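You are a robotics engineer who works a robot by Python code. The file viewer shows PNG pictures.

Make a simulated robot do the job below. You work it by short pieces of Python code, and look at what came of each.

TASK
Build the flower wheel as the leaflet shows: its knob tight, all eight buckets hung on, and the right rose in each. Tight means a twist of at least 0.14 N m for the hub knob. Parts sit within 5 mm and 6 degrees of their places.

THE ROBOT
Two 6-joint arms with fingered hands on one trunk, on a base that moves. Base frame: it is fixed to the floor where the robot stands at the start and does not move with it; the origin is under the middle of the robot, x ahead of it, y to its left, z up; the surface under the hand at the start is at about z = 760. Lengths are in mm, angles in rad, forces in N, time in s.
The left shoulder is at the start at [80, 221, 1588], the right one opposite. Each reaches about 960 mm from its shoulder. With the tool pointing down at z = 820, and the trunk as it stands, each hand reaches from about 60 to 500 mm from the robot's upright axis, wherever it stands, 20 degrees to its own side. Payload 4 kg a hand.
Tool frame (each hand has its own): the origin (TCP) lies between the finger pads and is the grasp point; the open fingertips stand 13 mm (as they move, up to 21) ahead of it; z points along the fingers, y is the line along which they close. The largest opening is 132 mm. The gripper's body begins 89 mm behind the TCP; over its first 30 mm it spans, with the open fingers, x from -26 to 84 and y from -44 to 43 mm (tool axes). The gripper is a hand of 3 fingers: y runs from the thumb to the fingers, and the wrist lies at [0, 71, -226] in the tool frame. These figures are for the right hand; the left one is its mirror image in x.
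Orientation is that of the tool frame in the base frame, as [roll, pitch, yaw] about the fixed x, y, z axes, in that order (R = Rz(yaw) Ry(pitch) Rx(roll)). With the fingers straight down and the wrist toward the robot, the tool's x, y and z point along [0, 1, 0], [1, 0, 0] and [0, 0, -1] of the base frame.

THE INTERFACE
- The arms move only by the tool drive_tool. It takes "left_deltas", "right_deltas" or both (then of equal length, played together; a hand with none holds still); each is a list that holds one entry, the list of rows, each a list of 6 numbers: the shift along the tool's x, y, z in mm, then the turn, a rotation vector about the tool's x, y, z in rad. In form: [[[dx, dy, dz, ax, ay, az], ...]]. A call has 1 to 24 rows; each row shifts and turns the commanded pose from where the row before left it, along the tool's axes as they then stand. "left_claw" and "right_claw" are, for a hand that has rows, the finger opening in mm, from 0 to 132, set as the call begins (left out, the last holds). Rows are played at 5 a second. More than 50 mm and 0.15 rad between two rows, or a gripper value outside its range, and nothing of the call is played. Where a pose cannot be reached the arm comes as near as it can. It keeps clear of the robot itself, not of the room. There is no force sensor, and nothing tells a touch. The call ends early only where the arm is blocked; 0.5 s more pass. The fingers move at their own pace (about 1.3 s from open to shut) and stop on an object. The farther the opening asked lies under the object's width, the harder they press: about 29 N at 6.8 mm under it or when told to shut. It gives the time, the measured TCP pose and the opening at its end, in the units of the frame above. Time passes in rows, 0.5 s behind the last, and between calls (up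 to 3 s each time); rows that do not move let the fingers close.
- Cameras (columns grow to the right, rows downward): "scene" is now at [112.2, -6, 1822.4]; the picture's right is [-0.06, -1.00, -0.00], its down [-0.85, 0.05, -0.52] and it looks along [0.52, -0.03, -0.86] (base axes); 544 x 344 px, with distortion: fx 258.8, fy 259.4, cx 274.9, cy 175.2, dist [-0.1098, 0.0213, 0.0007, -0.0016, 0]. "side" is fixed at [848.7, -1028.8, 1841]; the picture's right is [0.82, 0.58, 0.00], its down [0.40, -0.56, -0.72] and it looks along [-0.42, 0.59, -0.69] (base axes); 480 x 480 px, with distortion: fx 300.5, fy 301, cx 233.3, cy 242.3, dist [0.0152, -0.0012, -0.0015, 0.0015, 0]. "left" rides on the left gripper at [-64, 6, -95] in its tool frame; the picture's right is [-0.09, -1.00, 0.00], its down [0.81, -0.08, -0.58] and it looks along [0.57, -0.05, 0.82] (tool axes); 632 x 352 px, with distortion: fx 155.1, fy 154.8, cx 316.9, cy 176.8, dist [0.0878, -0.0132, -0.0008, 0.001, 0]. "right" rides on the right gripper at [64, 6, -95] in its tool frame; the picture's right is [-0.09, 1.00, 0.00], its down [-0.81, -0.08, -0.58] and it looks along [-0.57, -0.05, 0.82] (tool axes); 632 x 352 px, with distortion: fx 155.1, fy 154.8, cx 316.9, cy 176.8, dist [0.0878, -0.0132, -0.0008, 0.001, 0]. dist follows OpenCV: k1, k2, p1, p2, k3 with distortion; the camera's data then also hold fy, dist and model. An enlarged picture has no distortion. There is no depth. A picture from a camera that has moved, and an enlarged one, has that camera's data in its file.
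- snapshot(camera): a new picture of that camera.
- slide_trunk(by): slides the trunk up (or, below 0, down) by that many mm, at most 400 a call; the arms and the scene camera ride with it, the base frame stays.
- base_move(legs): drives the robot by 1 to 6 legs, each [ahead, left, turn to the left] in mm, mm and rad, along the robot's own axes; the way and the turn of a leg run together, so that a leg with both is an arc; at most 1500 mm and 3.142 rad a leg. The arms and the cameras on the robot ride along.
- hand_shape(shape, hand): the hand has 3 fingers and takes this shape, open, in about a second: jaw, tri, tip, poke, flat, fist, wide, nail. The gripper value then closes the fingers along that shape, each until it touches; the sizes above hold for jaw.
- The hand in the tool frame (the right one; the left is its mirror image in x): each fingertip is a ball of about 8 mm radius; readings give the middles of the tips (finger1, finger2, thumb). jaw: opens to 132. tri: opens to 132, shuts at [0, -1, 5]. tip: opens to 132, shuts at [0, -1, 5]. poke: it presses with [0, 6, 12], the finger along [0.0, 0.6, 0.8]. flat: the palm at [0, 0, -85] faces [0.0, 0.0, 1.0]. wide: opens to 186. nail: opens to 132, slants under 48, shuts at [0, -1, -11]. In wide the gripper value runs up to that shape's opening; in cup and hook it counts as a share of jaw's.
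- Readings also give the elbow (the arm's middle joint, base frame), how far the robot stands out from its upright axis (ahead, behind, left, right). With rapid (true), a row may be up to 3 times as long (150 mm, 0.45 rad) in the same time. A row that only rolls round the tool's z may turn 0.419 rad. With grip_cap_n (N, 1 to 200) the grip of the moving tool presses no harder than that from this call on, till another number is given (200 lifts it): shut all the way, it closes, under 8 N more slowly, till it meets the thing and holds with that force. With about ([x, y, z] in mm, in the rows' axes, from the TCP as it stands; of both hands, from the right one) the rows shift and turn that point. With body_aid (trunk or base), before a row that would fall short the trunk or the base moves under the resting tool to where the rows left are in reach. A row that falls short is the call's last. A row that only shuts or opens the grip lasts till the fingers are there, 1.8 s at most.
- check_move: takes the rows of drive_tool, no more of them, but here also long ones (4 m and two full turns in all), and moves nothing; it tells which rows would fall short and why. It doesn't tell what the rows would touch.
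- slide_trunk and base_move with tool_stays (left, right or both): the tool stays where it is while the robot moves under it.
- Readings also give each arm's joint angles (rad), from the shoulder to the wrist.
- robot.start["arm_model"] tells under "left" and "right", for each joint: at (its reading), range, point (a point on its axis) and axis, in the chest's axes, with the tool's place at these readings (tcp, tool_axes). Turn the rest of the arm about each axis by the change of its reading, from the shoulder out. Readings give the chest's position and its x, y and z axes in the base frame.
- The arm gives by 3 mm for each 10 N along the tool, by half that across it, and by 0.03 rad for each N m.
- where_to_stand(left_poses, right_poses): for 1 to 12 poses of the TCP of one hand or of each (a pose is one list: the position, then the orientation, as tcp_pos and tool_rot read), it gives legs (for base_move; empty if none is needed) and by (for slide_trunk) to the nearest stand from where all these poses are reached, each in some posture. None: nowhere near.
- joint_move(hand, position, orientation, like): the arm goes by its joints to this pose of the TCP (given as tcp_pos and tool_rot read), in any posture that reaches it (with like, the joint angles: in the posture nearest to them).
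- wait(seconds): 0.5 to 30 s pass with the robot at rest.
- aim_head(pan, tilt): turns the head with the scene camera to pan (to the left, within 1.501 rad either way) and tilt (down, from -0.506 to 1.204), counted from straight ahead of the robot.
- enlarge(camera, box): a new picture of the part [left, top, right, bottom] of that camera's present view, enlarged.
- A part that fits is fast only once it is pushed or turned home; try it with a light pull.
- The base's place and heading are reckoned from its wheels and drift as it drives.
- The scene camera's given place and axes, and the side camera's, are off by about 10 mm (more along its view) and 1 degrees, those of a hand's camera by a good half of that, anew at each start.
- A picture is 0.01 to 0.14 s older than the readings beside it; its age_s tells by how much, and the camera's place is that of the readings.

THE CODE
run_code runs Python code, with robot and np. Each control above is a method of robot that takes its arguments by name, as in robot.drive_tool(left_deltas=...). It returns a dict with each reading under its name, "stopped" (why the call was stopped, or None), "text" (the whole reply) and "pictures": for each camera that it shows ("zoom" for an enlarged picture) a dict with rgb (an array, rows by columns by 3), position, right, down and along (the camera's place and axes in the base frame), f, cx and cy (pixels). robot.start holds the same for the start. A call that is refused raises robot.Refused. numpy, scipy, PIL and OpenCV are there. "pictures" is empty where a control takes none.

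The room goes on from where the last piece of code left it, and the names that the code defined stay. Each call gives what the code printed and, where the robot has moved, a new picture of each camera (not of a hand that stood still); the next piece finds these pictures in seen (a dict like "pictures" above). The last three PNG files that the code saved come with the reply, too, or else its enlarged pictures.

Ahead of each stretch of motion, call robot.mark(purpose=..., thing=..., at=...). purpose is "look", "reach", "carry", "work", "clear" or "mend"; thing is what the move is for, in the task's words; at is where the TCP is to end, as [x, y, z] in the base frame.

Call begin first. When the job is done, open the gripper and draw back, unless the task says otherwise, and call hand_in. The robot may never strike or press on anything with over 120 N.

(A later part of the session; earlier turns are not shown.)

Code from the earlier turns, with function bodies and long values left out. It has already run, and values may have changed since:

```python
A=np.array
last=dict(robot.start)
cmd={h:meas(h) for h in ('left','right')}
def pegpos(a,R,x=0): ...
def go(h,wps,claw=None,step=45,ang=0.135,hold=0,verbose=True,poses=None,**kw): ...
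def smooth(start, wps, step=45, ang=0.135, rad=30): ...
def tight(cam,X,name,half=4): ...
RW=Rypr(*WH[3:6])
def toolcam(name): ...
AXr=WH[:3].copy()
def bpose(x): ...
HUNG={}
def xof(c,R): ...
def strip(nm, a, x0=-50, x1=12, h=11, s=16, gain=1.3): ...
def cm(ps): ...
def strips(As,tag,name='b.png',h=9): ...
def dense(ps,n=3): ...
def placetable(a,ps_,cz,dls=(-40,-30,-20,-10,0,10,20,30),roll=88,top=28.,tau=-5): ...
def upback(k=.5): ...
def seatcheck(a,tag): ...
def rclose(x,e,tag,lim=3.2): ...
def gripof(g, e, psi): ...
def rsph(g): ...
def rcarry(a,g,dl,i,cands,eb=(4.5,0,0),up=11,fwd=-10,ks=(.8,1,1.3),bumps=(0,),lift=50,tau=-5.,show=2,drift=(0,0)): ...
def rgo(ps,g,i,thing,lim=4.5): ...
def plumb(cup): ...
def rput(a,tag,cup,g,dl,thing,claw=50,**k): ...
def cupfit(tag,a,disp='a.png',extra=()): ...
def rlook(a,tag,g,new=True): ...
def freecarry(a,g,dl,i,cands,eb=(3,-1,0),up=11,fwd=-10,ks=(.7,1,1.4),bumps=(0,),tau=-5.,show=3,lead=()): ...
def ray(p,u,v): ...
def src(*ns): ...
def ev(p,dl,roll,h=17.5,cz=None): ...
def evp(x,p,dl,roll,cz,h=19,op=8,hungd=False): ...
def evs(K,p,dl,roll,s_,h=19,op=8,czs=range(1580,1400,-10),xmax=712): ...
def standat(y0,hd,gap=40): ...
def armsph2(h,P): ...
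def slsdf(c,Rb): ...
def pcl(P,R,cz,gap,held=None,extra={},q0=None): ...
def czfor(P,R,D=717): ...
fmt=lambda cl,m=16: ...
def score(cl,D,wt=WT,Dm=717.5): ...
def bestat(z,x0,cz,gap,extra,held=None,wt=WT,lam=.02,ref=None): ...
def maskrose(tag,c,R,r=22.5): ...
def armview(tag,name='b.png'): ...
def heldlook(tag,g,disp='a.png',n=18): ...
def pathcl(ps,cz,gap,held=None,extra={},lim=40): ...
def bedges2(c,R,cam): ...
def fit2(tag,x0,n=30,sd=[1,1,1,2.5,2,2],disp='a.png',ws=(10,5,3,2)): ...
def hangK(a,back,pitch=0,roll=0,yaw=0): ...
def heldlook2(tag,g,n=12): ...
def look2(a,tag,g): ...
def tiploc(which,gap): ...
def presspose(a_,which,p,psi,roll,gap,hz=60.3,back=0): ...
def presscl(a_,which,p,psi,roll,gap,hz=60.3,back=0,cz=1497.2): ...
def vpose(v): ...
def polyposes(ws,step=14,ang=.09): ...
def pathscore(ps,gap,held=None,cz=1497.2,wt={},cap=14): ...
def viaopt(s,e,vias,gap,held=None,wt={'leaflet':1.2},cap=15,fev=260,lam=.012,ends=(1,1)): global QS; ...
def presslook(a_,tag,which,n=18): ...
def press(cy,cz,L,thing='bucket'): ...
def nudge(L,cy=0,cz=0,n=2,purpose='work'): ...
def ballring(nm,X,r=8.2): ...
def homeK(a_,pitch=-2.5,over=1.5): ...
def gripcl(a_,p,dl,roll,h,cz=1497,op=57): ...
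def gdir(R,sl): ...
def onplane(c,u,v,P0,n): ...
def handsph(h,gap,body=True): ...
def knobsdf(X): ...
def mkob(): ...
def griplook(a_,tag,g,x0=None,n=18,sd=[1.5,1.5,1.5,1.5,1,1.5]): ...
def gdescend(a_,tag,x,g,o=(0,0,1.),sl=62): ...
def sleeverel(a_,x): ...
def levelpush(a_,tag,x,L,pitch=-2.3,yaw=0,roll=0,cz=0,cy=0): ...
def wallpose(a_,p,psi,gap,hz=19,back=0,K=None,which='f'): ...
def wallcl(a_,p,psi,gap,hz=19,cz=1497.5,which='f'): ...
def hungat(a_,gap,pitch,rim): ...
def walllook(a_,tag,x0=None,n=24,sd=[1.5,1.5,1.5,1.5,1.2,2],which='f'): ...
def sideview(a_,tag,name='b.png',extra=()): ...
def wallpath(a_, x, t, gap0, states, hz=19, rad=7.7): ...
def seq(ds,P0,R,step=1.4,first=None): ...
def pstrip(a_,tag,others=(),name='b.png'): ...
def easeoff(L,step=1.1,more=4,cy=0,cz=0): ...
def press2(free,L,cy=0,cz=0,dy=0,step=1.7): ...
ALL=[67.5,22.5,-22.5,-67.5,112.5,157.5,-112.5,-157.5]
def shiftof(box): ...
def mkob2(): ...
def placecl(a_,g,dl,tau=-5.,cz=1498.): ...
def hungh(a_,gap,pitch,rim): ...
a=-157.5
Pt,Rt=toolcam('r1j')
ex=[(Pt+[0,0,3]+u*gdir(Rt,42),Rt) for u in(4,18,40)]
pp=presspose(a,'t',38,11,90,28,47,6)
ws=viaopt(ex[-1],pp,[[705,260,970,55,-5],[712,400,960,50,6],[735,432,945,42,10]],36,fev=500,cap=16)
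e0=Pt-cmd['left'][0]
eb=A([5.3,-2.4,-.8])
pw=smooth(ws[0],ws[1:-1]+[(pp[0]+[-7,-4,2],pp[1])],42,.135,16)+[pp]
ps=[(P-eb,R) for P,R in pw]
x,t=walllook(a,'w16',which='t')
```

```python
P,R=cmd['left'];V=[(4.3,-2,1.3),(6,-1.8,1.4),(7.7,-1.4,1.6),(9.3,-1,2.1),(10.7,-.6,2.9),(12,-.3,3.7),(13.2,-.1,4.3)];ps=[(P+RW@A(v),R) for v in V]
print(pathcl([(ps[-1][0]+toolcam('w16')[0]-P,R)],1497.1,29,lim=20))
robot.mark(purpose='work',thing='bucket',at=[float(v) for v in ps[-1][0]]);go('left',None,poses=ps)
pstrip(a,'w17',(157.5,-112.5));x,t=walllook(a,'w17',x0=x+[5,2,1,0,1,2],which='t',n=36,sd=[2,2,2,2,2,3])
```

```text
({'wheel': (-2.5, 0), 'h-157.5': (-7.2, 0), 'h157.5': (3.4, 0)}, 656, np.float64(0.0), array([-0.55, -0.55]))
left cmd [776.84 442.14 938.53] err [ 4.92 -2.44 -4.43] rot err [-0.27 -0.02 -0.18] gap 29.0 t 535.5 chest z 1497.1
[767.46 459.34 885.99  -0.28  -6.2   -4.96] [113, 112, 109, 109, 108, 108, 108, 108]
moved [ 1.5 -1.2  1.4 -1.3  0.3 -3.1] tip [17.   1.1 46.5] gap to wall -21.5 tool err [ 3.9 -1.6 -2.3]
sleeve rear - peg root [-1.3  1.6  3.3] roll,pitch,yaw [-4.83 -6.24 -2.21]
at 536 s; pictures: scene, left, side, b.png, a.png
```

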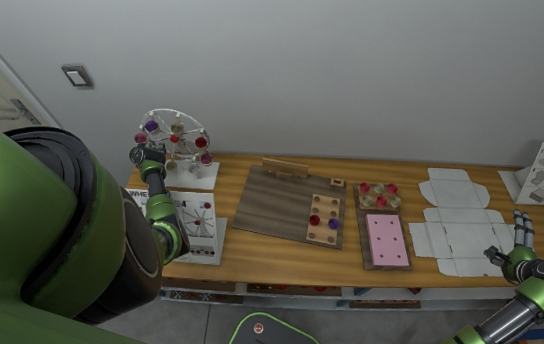

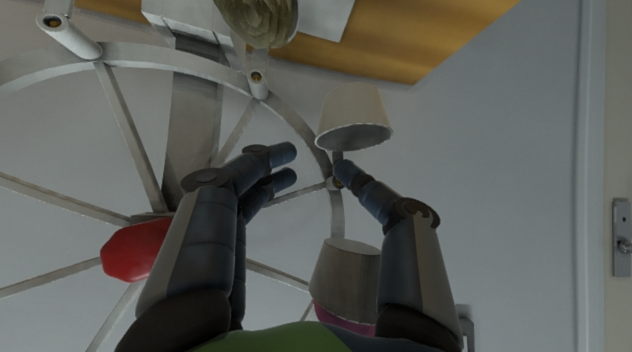

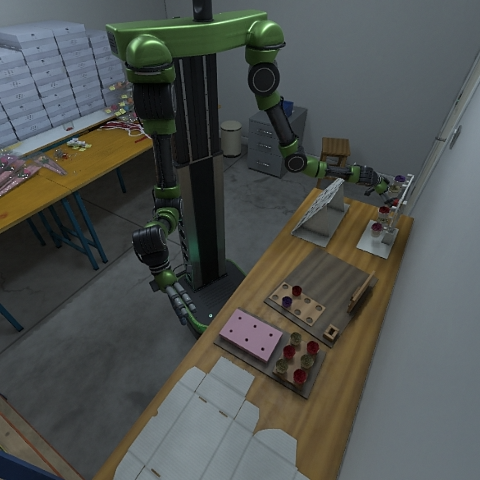

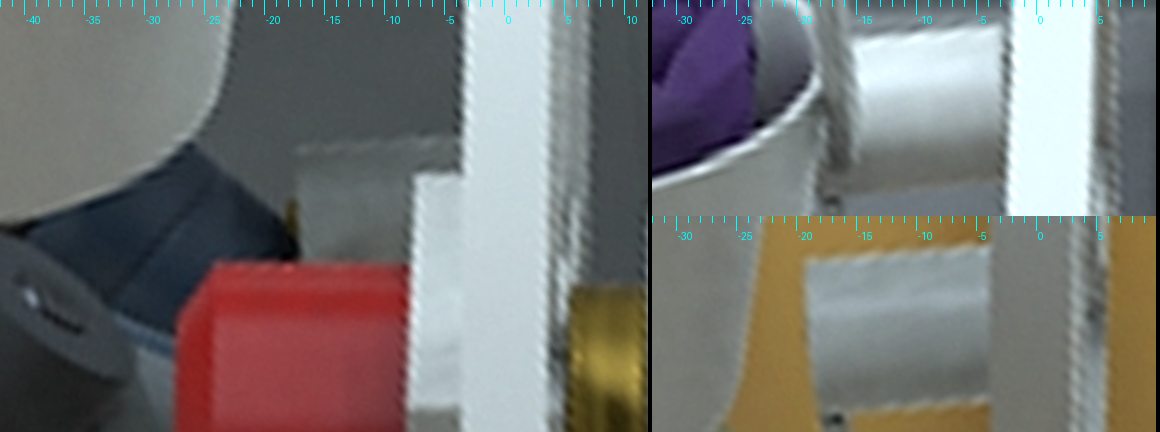

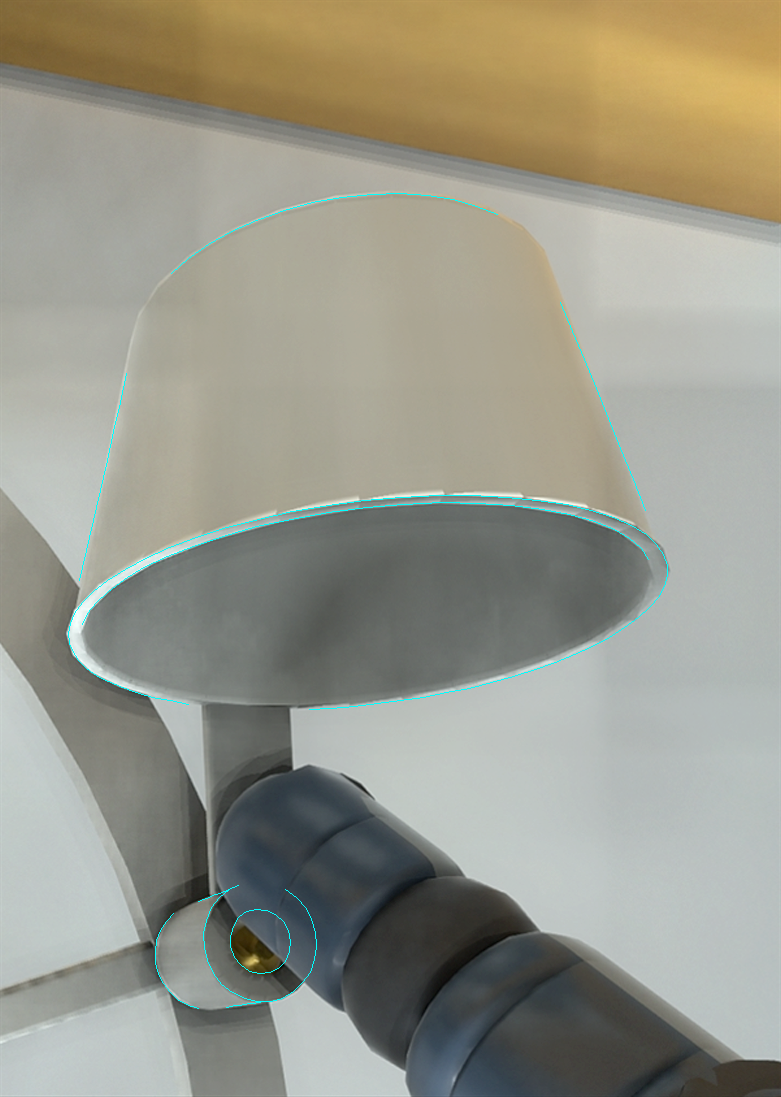

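```python
easeoff(7.7,cy=.4,cz=-2.2,more=3.5);x,t=walllook(a,'w18',x0=A([763.5,460,884.5,.8,-6.2,-2]),which='t',n=30,sd=[2,2,2,2,2,3]);HUNG[a]=bpose(x);mkob2();strips(ALL,'k21','b.png')
a=157.5
for p,psi in((40,0),(46,0),(46,10),(52,5),(40,10)): print(p,psi,fmt(presscl(a,'t',p,psi,90,29,64)[0],25),fmt(presscl(112.5,'t',p,psi,90,29,64)[0],25))
for p,psi in((56,0),(62,-10),(62,10)): print('f',p,psi,fmt(presscl(a,'f',p,psi,90,29,64)[0],25))
```

```text
left cmd [765.63 442.22 936.32] err [ 6.12 -3.26 -2.62] rot err [-0.27 -0.02 -0.29] gap 29.0 t 537.7 chest z 1497.1
[763.18 457.31 885.05   1.42  -6.65  -4.48] [127, 126, 125, 124, 123, 123, 121, 120]
moved [-0.3 -2.7  0.6  0.6 -0.5 -2.5] tip [11.6  2.7 46.9] gap to wall -26.7 tool err [ 4.9 -2.3 -1.3]
sleeve rear - peg root [-6.2  0.3  2.7] roll,pitch,yaw [-4.25 -6.75 -0.5 ]
40 0 {'wheel': 18, 'h112.5': -21, 'own': 12} {'wheel': 16, 'h67.5': 25, 'own': 12}
46 0 {'wheel': 17, 'h112.5': -23, 'own': 12} {'wheel': 15, 'own': 12}
46 10 {'wheel': 18, 'h112.5': -22, 'own': 12} {'wheel': 7, 'h67.5': 24, 'own': 12}
52 5 {'wheel': 17, 'h112.5': -22, 'own': 12} {'wheel': 10, 'own': 12}
40 10 {'wheel': 18, 'h112.5': -24, 'own': 13} {'wheel': 8, 'h67.5': 23, 'own': 13}
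f 56 0 {'wheel': 20, 'h112.5': 16, 'own': 4}
f 62 -10 {'wheel': 20, 'h112.5': 20, 'own': 6}
f 62 10 {'wheel': 18, 'h112.5': 12, 'own': 6}
at 538 s; pictures: scene, left, side, a.png, b.png
```

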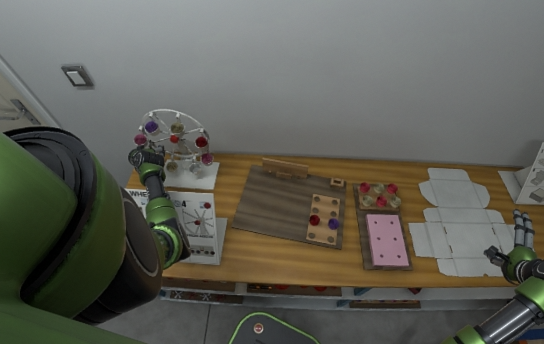

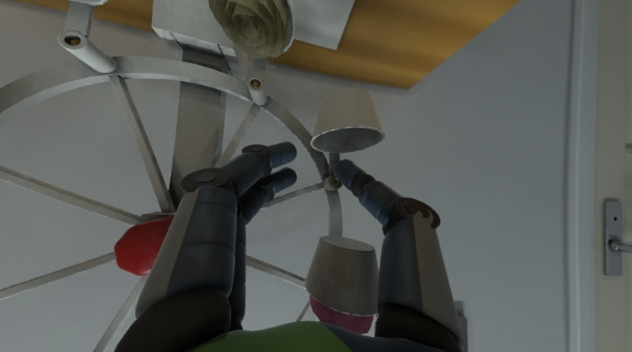

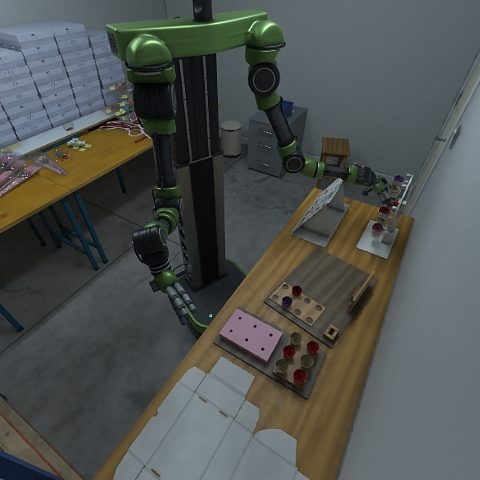

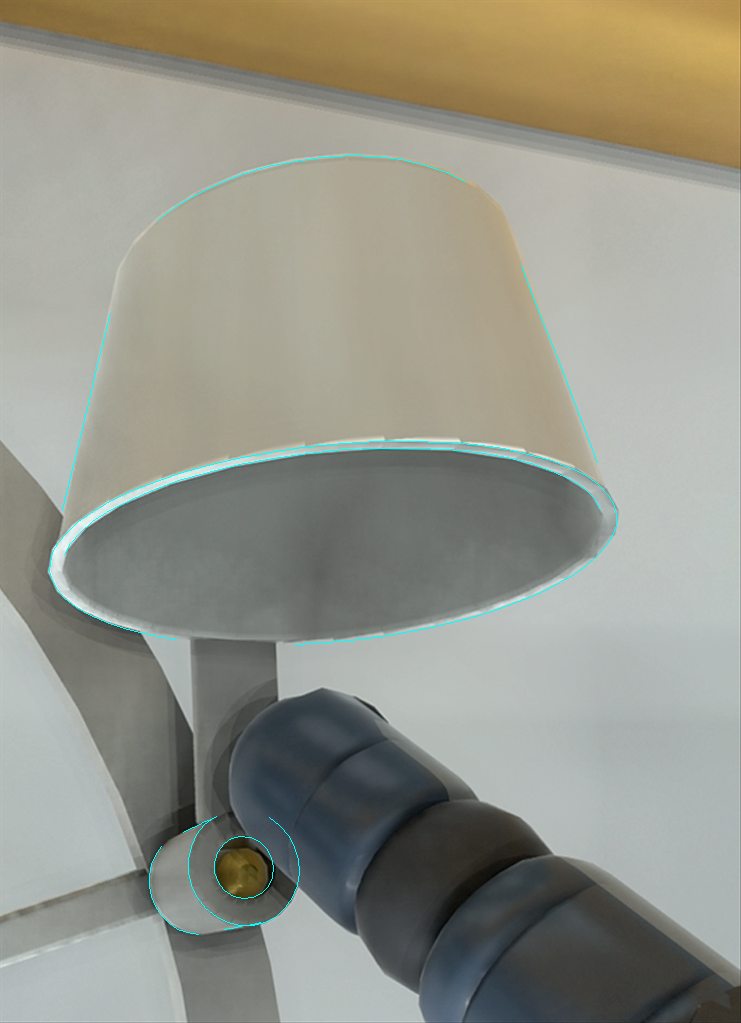

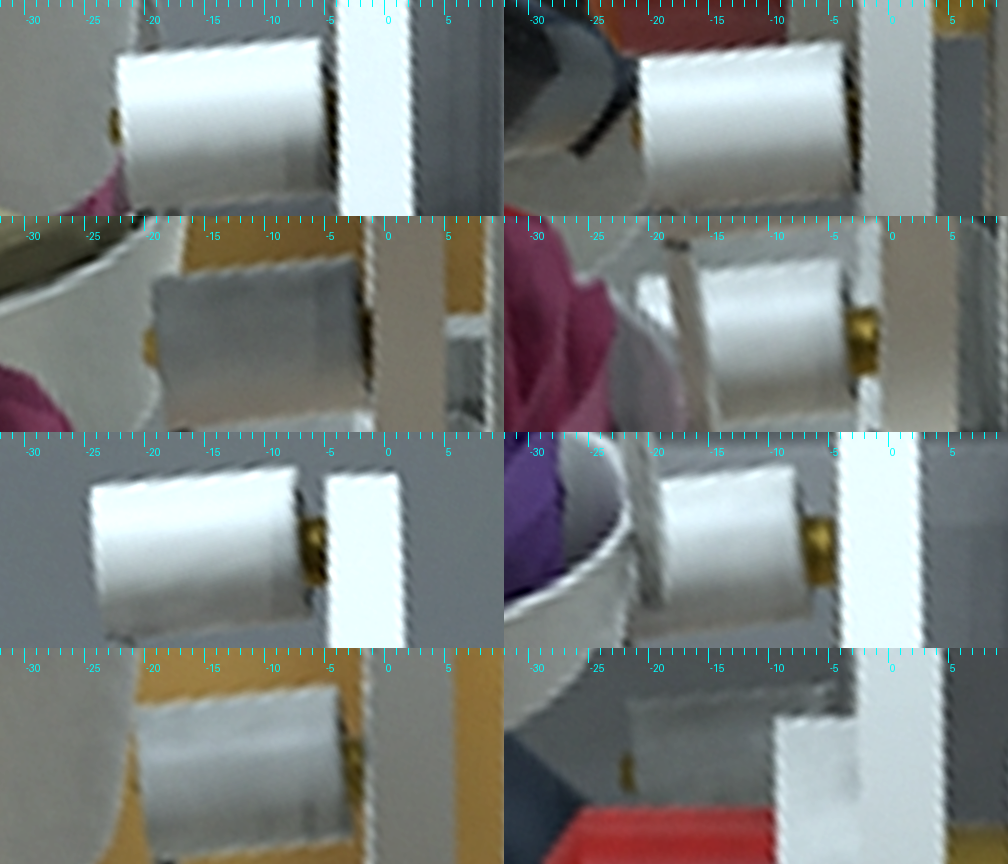

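```python
Pt,Rt=toolcam('w18');pp=presspose(a,'f',62,-8,90,29,65,6);print(Pt,pp[0])
ws=viaopt((Pt,Rt),pp,[[728,440,955,43,8],[703,462,1000,52,0],[715,482,1055,60,-6]],29,fev=600,cap=12)
```

```text
[770.51 439.96 935.03] [ 754.84  486.81 1047.14]
[[735.0, 443.0, 955.0, 43.0, 8.0], [704.0, 459.0, 1008.0, 50.0, -0.0], [724.0, 477.0, 1053.0, 62.0, -8.0]] ({'leaflet': (19.9, 0), 'wheel': (11.8, 0), 'h-157.5': (9.9, 0), 'h157.5': (9.7, 24)}, 644, np.float64(0.0), array([-1.07, -0.56]))
at 538 s; pictures: none, as the robot has not moved
```

```python
eb=A([5.,-2.3,-1.]);pw=smooth(ws[0],ws[1:-1]+[(pp[0]+[-8,-1,4],pp[1])],38,.135,14)+[pp];print(pathcl(dense([ws[0]]+pw,3),1497.1,29,lim=22))
ps=[(P-eb,R) for P,R in pw];robot.mark(purpose='reach',thing='bucket',at=[float(v) for v in ps[-1][0]]);go('left',None,poses=ps)
x,t=walllook(a,'w19',which='f');pstrip(a,'w19d')
```

```text
({'wheel': (11.7, 20), 'h-157.5': (12.0, 0), 'h157.5': (6.8, 20), 'h112.5': (20.3, 20)}, 641, np.float64(0.0), array([-1.05, -0.57]))
left cmd [ 749.84  489.11 1048.14] err [ 7.16 -2.28 -3.84] rot err [0.04 0.04 0.22] gap 29.0 t 539.8 chest z 1497.1
[760.11 465.63 983.78   2.76  -7.22   4.83] [78, 76, 76, 76, 76, 75, 75, 74]
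moved [-2.1  3.3  2.   1.1 -0.   4.8] tip [13.1  4.  62.2] gap to wall -28.5 tool err [ 5.5 -1.4 -2.5]
sleeve rear - peg root [-9.5  0.7  2.2] roll,pitch,yaw [ 5.14 -7.01  1.4 ]
at 540 s; pictures: scene, left, side, a.png, b.png
```

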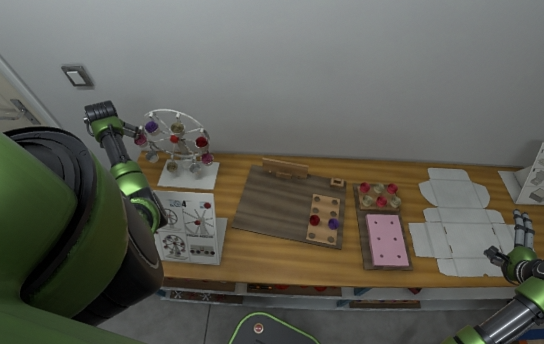

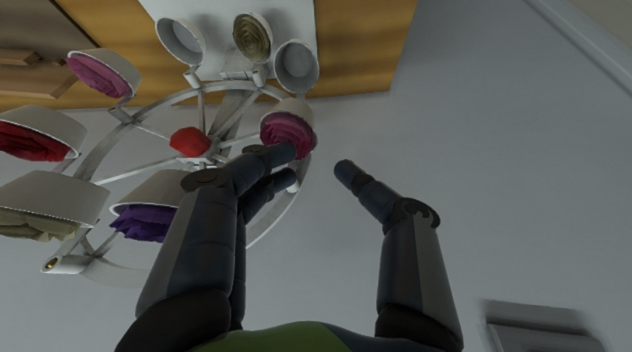

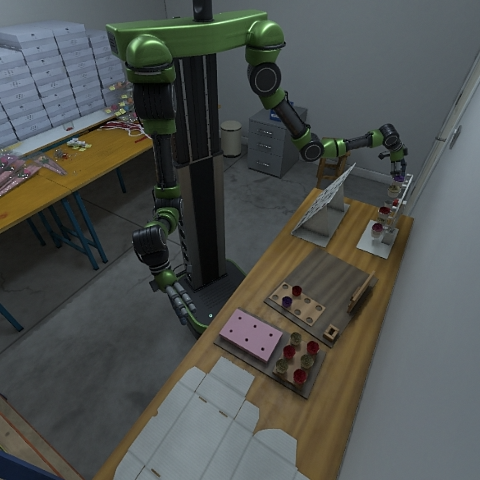

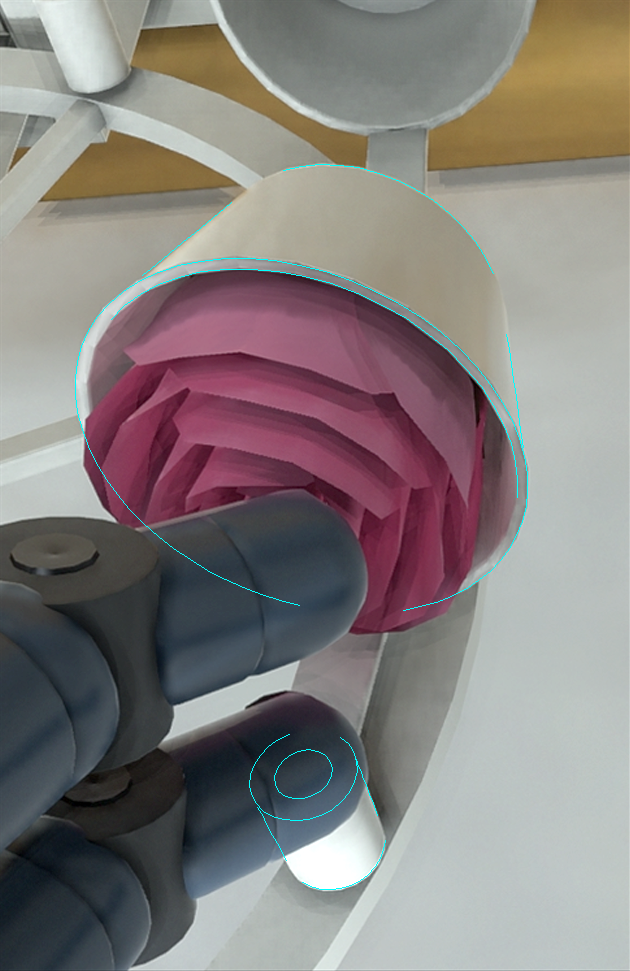

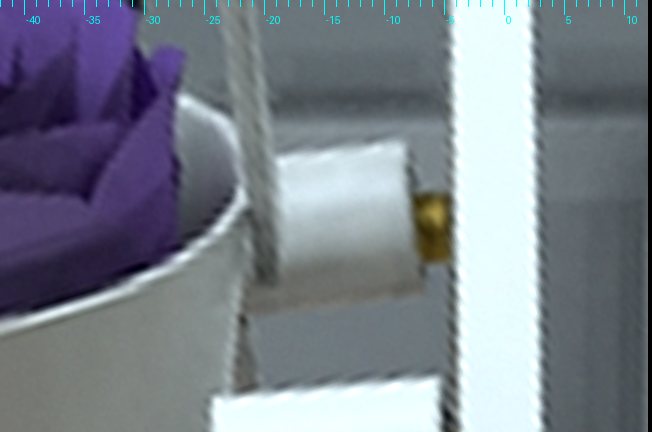

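```python
P,R=cmd['left'];ps=[(P+RW@A([.5,-2,2.8]),R)];go('left',None,poses=ps+[(P+RW@A([u,-2+1.5*(u-3)/9,3.2]),R) for u in(3,4.6,6.2,7.8,9.3,10.7,12)]) if robot.mark(purpose='work',thing='bucket',at=[float(v) for v in P+RW@A([12,-.5,3.2])]) or True else None
pstrip(a,'w20',(112.5,67.5));x,t=walllook(a,'w20',x0=x+[5,-2,0,0,2,-2],which='f',n=36,sd=[2,2,2,2,2,3])
```

```text
left cmd [ 761.85  488.96 1051.34] err [ 6.84 -4.19 -1.24] rot err [ 0.06 -0.14  0.18] gap 30.0 t 542.6 chest z 1496.9
[763.54 465.38 987.62   2.96  -3.63   5.18] [76, 76, 75, 75, 75, 73, 71, 70]
moved [-1.6  1.7  3.8  0.2  1.6  2.4] tip [16.9  0.6 63.4] gap to wall -25.5 tool err [ 5.2 -2.8 -0.4]
sleeve rear - peg root [-2.5  0.2  3.7] roll,pitch,yaw [ 5.37 -3.4   1.46]
at 543 s; pictures: scene, left, side, b.png, a.png
```

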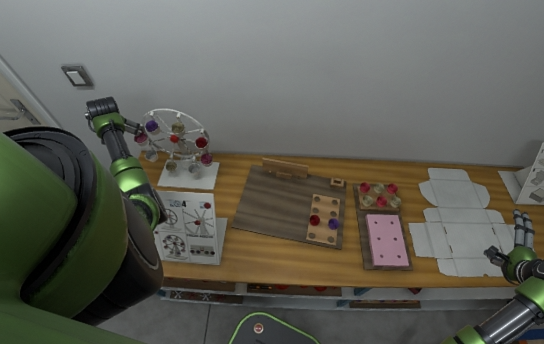

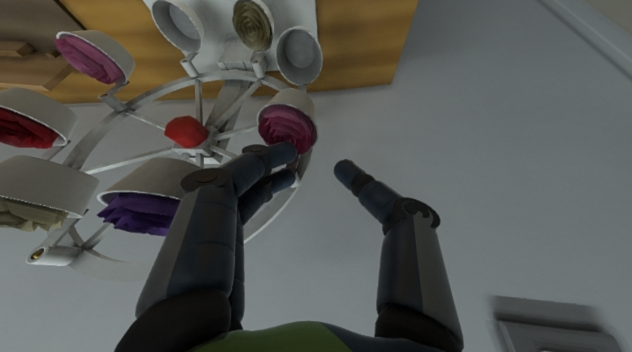

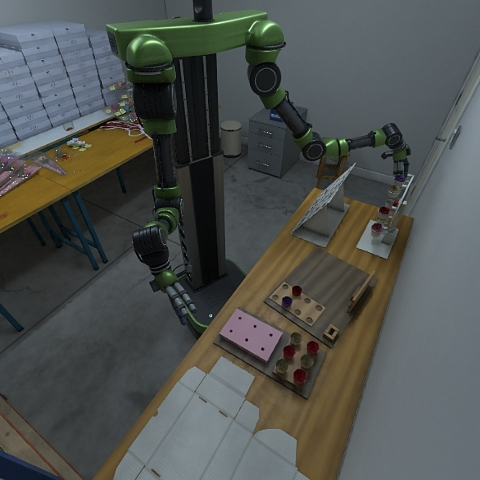

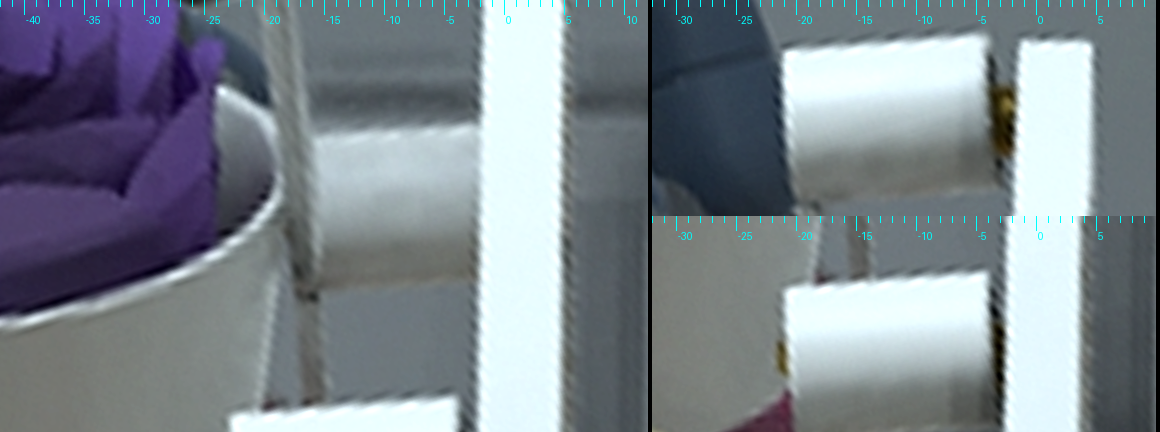

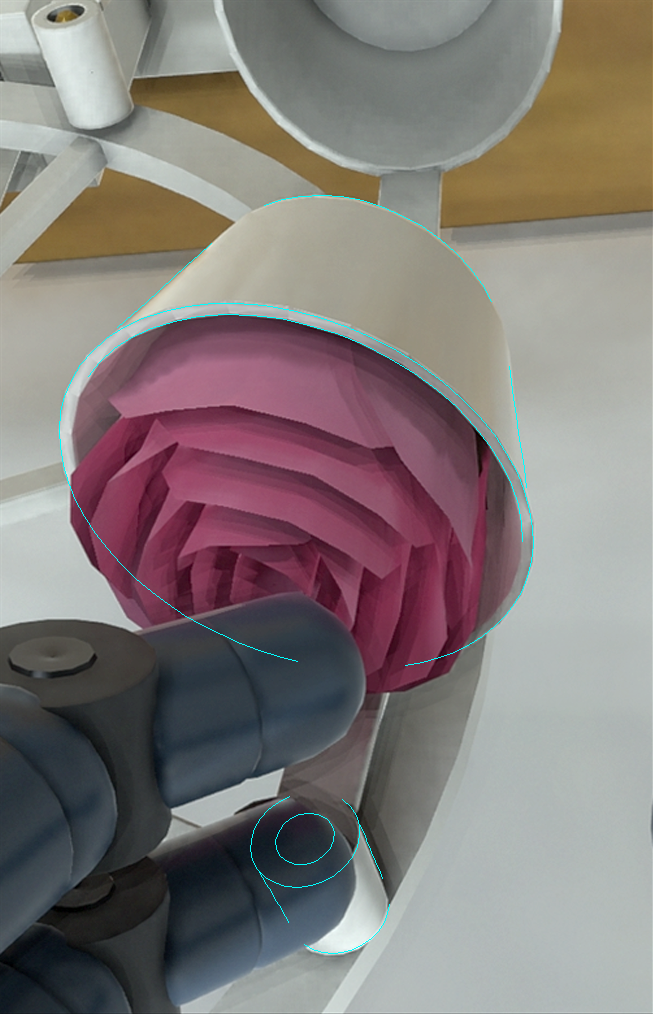

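```python
easeoff(7.5,cy=0.8,cz=-1.5)
x,t=walllook(157.5,'w157z',which='f')
strips(ALL,'sA','b.png')
```

```text
left cmd [ 750.33  489.42 1049.84] err [ 6.57 -2.59 -3.24] rot err [ 0.06 -0.14  0.18] gap 28.5 t 544.9 chest z 1496.9
[761.26 464.77 984.15   2.95  -6.17   3.19] [90, 87, 86, 85, 85, 85, 85, 85]
moved [-0.9  2.4  2.4  1.3  1.   3.2] tip [11.   2.7 63.5] gap to wall -31.1 tool err [ 4.6 -1.9 -1.7]
sleeve rear - peg root [-7.4  1.5  2. ] roll,pitch,yaw [ 3.48 -6.02  1.46]
at 545 s; pictures: scene, left, side, a.png, b.png
```

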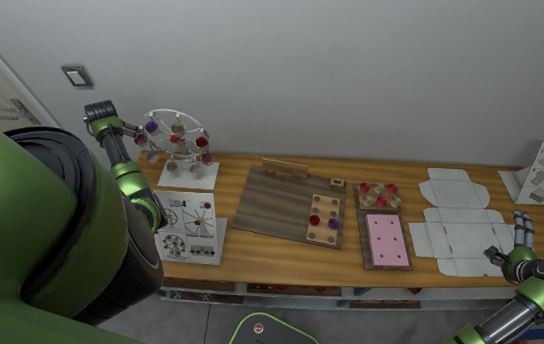

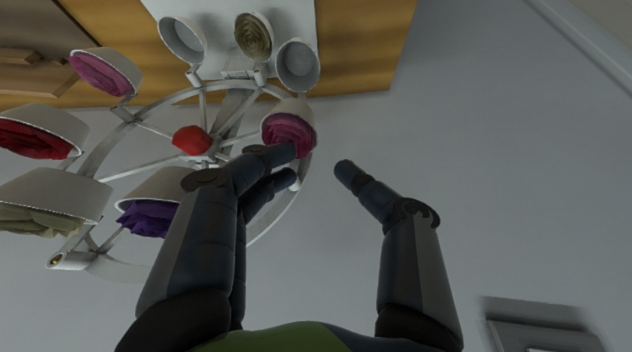

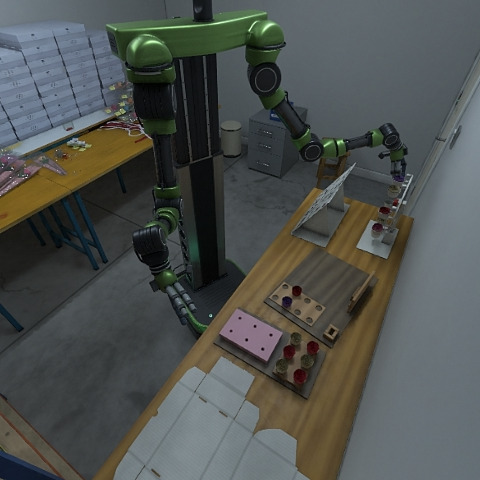

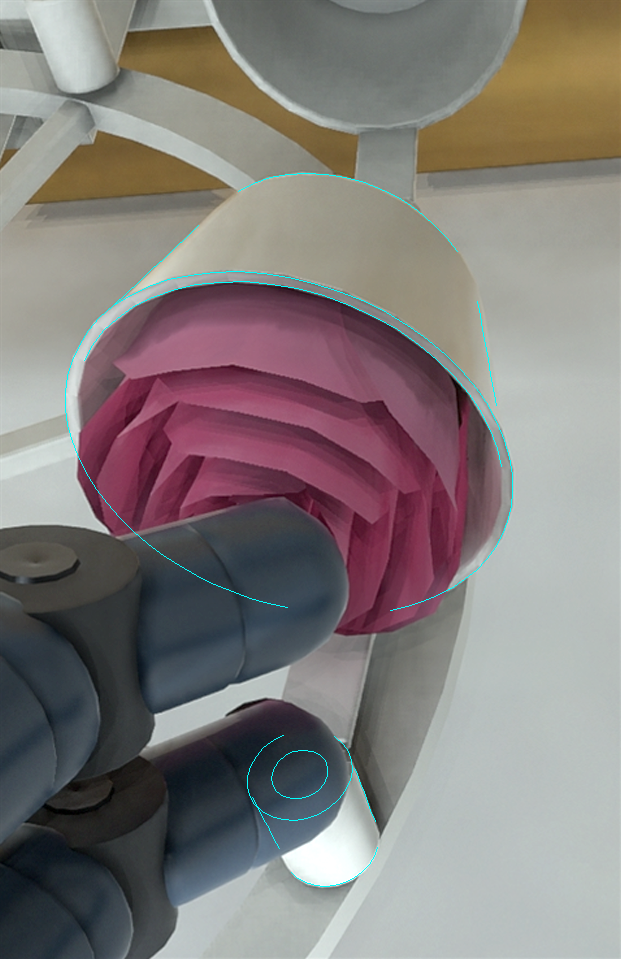

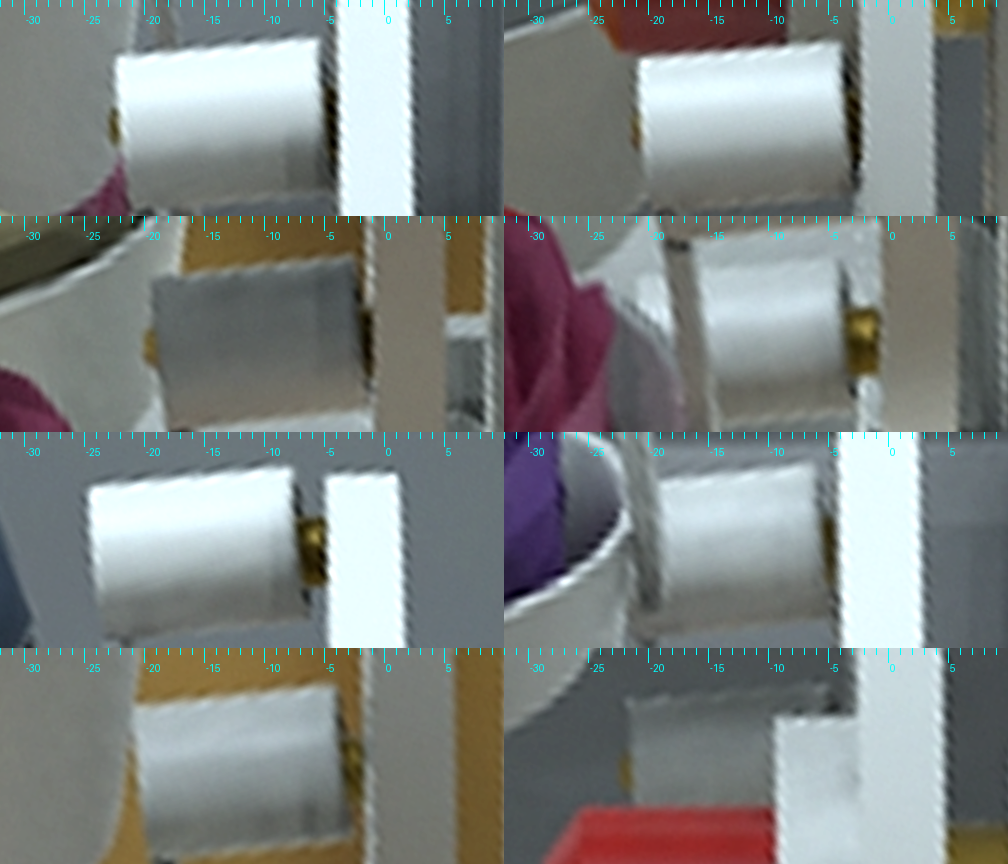

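```python
HUNG[157.5]=bpose(x);mkob2()
for which,p,psi in [('f',62,-8),('f',55,-8),('f',50,-5),('f',62,0),('t',46,0),('t',55,0),('t',62,-8)]:
    cl,reach,e,q=presscl(112.5,which,p,psi,90,29,64.5,0)
    print(which,p,psi,{k:round(v,1) for k,v in sorted(cl.items(),key=lambda kv:kv[1])[:5]},round(reach),np.round(e,2),presspose(112.5,which,p,psi,90,29,64.5,6)[0].round(1))
print(cmd['left'][0], HUNG[112.5][0], xof(*HUNG[112.5]))
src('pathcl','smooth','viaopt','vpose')
```

```text
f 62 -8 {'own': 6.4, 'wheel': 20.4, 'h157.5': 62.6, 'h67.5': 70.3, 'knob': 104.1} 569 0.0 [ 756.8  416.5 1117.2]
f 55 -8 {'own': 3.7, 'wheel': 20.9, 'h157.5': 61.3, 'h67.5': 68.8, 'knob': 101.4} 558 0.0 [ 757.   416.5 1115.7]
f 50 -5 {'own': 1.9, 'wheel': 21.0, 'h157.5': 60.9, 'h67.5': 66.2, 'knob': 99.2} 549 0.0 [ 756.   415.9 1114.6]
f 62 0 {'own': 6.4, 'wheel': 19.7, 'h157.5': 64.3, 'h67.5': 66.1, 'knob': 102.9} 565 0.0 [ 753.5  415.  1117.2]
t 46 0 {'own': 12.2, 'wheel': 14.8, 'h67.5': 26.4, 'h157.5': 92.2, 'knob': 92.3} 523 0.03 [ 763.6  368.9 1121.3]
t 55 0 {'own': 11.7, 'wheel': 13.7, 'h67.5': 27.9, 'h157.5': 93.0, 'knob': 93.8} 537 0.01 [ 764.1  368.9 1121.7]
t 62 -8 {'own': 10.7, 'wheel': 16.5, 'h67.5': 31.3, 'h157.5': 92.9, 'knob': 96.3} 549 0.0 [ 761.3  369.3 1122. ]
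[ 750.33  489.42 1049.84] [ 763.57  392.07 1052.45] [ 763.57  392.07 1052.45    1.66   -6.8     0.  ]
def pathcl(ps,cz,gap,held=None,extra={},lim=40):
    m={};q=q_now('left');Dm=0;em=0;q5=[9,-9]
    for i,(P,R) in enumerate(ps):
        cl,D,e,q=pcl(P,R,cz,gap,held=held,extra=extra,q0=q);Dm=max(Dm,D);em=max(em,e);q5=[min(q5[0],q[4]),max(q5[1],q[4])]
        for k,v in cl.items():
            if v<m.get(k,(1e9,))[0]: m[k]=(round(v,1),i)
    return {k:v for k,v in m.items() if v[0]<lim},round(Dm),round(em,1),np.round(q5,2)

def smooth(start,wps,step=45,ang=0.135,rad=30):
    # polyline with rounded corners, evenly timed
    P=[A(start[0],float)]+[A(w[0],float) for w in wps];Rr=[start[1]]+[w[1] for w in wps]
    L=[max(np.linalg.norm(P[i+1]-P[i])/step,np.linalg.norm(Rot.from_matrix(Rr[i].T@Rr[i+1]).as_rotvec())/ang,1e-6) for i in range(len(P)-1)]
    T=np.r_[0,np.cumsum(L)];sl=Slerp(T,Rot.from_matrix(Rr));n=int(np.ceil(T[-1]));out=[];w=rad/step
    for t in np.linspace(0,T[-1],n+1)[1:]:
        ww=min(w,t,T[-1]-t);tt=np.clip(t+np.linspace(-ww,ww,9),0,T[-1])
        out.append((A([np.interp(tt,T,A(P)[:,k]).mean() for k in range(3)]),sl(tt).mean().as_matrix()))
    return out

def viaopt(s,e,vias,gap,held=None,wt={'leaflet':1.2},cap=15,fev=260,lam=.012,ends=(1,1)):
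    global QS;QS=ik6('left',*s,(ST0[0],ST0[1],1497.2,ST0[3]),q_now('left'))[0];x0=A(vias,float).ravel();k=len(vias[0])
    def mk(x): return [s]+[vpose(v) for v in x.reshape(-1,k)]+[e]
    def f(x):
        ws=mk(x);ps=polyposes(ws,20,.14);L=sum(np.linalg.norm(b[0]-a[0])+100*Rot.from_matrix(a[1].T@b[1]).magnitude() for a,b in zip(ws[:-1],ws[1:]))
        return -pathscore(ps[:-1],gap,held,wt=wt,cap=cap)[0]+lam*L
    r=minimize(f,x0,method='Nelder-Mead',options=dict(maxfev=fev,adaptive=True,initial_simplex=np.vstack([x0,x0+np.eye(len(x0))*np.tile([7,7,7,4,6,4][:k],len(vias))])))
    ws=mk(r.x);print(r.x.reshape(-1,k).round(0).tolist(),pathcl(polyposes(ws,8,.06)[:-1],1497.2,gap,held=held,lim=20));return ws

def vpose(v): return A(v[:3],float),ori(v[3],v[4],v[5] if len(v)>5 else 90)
at 545 s; pictures: none, as the robot has not moved
```

```python
Pp,Rp=presspose(112.5,'f',62,-8,90,29,65,6);eb=A([4.6,-2.2,-1.0])
end=(Pp-eb,Rp)
ps=smooth(cmd['left'],[(A([745,487,1085.]),Rp),(A([746,455,1120.]),Rp),end],step=28,rad=18)
print(len(ps),end[0])
print(pathcl([(P+eb,R) for P,R in dense([cmd['left']]+ps)] if False else [(P+eb,R) for P,R in polyposes([cmd['left']]+ps,6,.06)],1497.2,29))
cm(ps)
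```

```text
5 [ 752.11  418.73 1118.73]
({'wheel': (11.9, 19), 'h157.5': (9.9, 0), 'h112.5': (6.8, 19)}, 623, np.float64(0.0), array([-1.28, -1.03]))
every row is in reach
left fingertips at the last pose, as now bent (base frame): [[743.0, 397.0, 1106.0], [765.0, 395.0, 1117.0], [760.0, 443.0, 1113.0]]
at 545 s; pictures: scene, side
```

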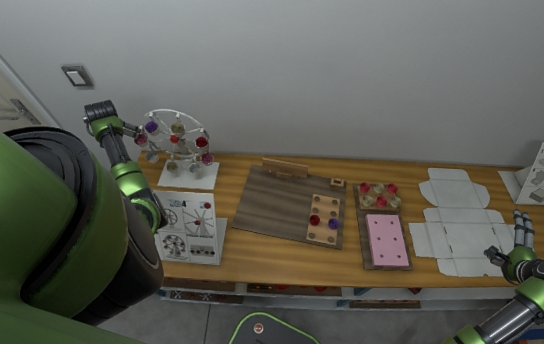

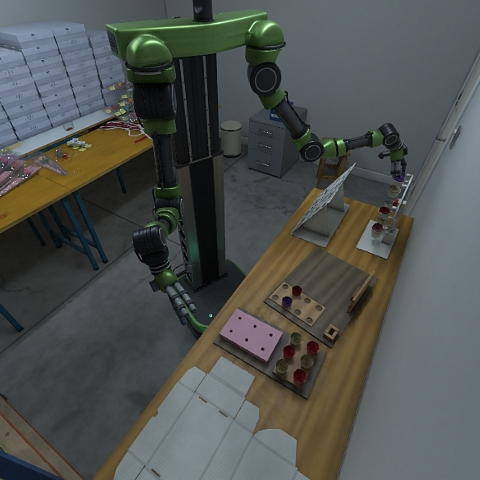

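```python
robot.mark(purpose='reach',thing='bucket',at=[float(v) for v in ps[-1][0]]);go('left',None,poses=ps)
x,t=walllook(112.5,'w112a',which='f')
pstrip(112.5,'p112a',others=(157.5,67.5))
```

```text
left cmd [ 752.11  418.73 1118.73] err [ 4.51 -3.6  -2.13] rot err [ 0.16 -0.16  0.3 ] gap 28.5 t 546.4 chest z 1496.9
[ 765.98  388.54 1052.55    2.36   -7.83   -2.34] [57, 57, 56, 56, 55, 55, 55, 55]
moved [ 2.4 -3.5  0.1  0.7 -1.  -2.3] tip [ 9.7  1.9 64.8] gap to wall -32.9 tool err [ 4.  -2.3 -1.2]
sleeve rear - peg root [-6.6  0.3  1.1] roll,pitch,yaw [-2.02 -7.89  0.54]
at 546 s; pictures: scene, left, side, a.png, b.png
```

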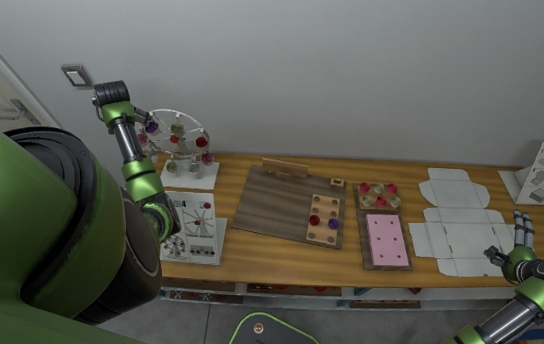

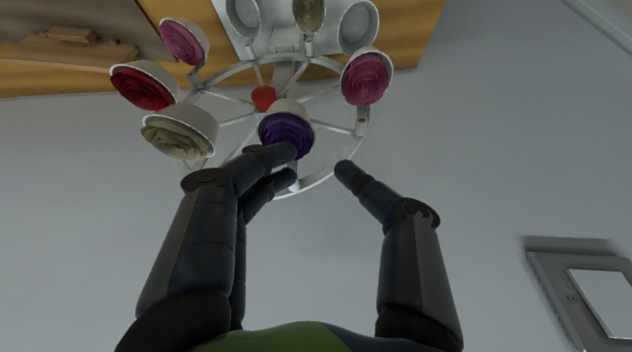

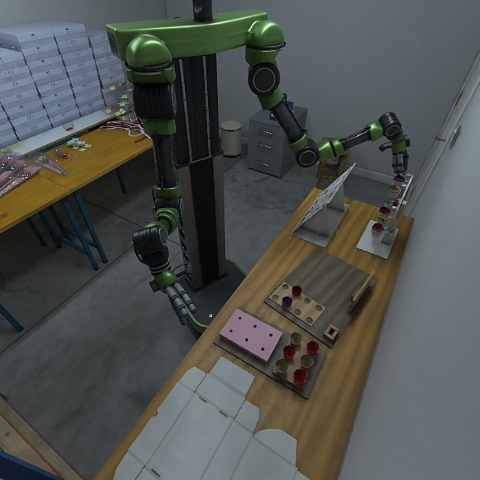

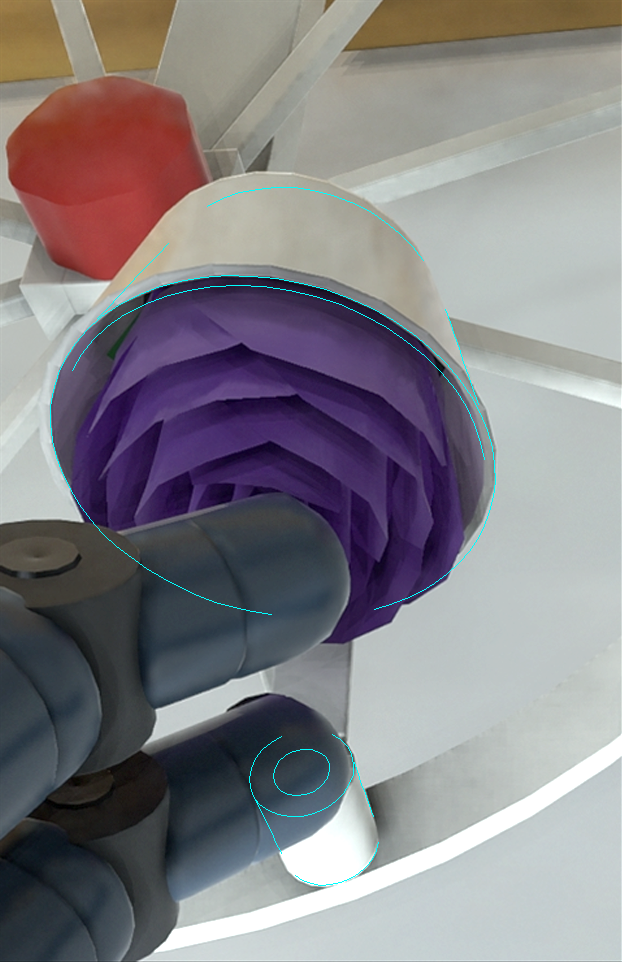

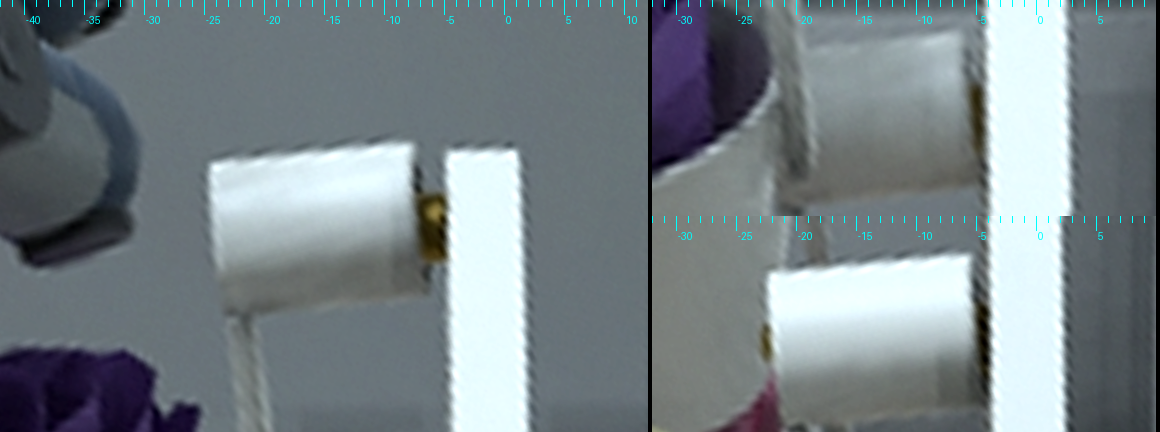

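```python
def retip(a_,tag,x0,which='f',n=40,sd=[1.5,1.5,1.5,1.5,1.2,2]):
    x=fit2(tag,A(x0,float),n=n,sd=sd);Pt,Rt=toolcam(tag);T=Pt+Rt@A(last['left_fingertips'])[{'t':2,'f':1}[which]];c2,R2=bpose(x);t=R2.T@(T-c2)
    print('tip',t.round(1));sleeverel(a_,x);return x,t
x,t=retip(112.5,'w112a',x+A([-1.5,0.5,1.5,0,1,1]))
```

```text
[ 762.37  387.78 1054.16    1.06   -6.67   -4.34] [88, 87, 87, 86, 86, 86, 86, 86]
tip [11.7  0.5 63.1]
sleeve rear - peg root [-9.   0.7  1.9] roll,pitch,yaw [-4.13 -6.75 -0.85]
at 546 s; pictures: a.png
```

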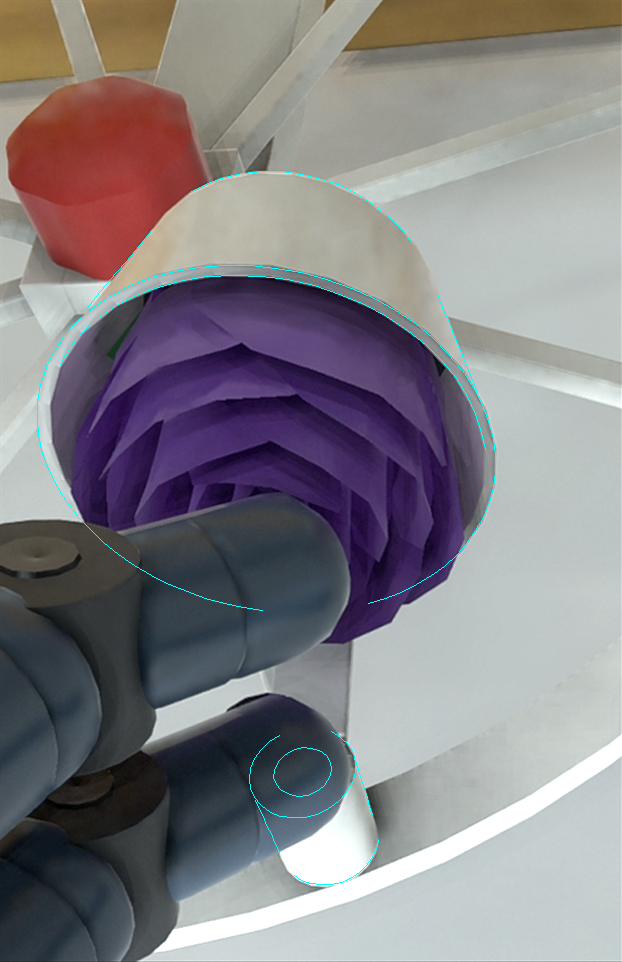

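```python
x112=x.copy()
press2(5.3,12.8,cy=0,cz=2.2,dy=-0.8)
x,t=walllook(112.5,'w112b',x0=x112+A([5,0,1,0,2,0]),which='f',n=36)
pstrip(112.5,'p112b',others=(157.5,67.5))
```

```text
left cmd [ 764.93  418.3  1120.94] err [ 5.2  -2.74 -3.04] rot err [ 0.06 -0.14  0.18] gap 28.6 t 548.0 chest z 1497.9
[ 765.54  388.   1056.02    1.31   -3.21   -4.52] [90, 90, 90, 90, 90, 90, 90, 89]
moved [-1.8  0.2  0.9  0.3  1.5 -0.2] tip [17.3 -1.  64. ] gap to wall -25.2 tool err [ 4.2 -2.6 -1.7]
sleeve rear - peg root [-2.4  1.1  1.5] roll,pitch,yaw [-4.39 -3.3  -0.47]
at 548 s; pictures: scene, left, side, a.png, b.png
```

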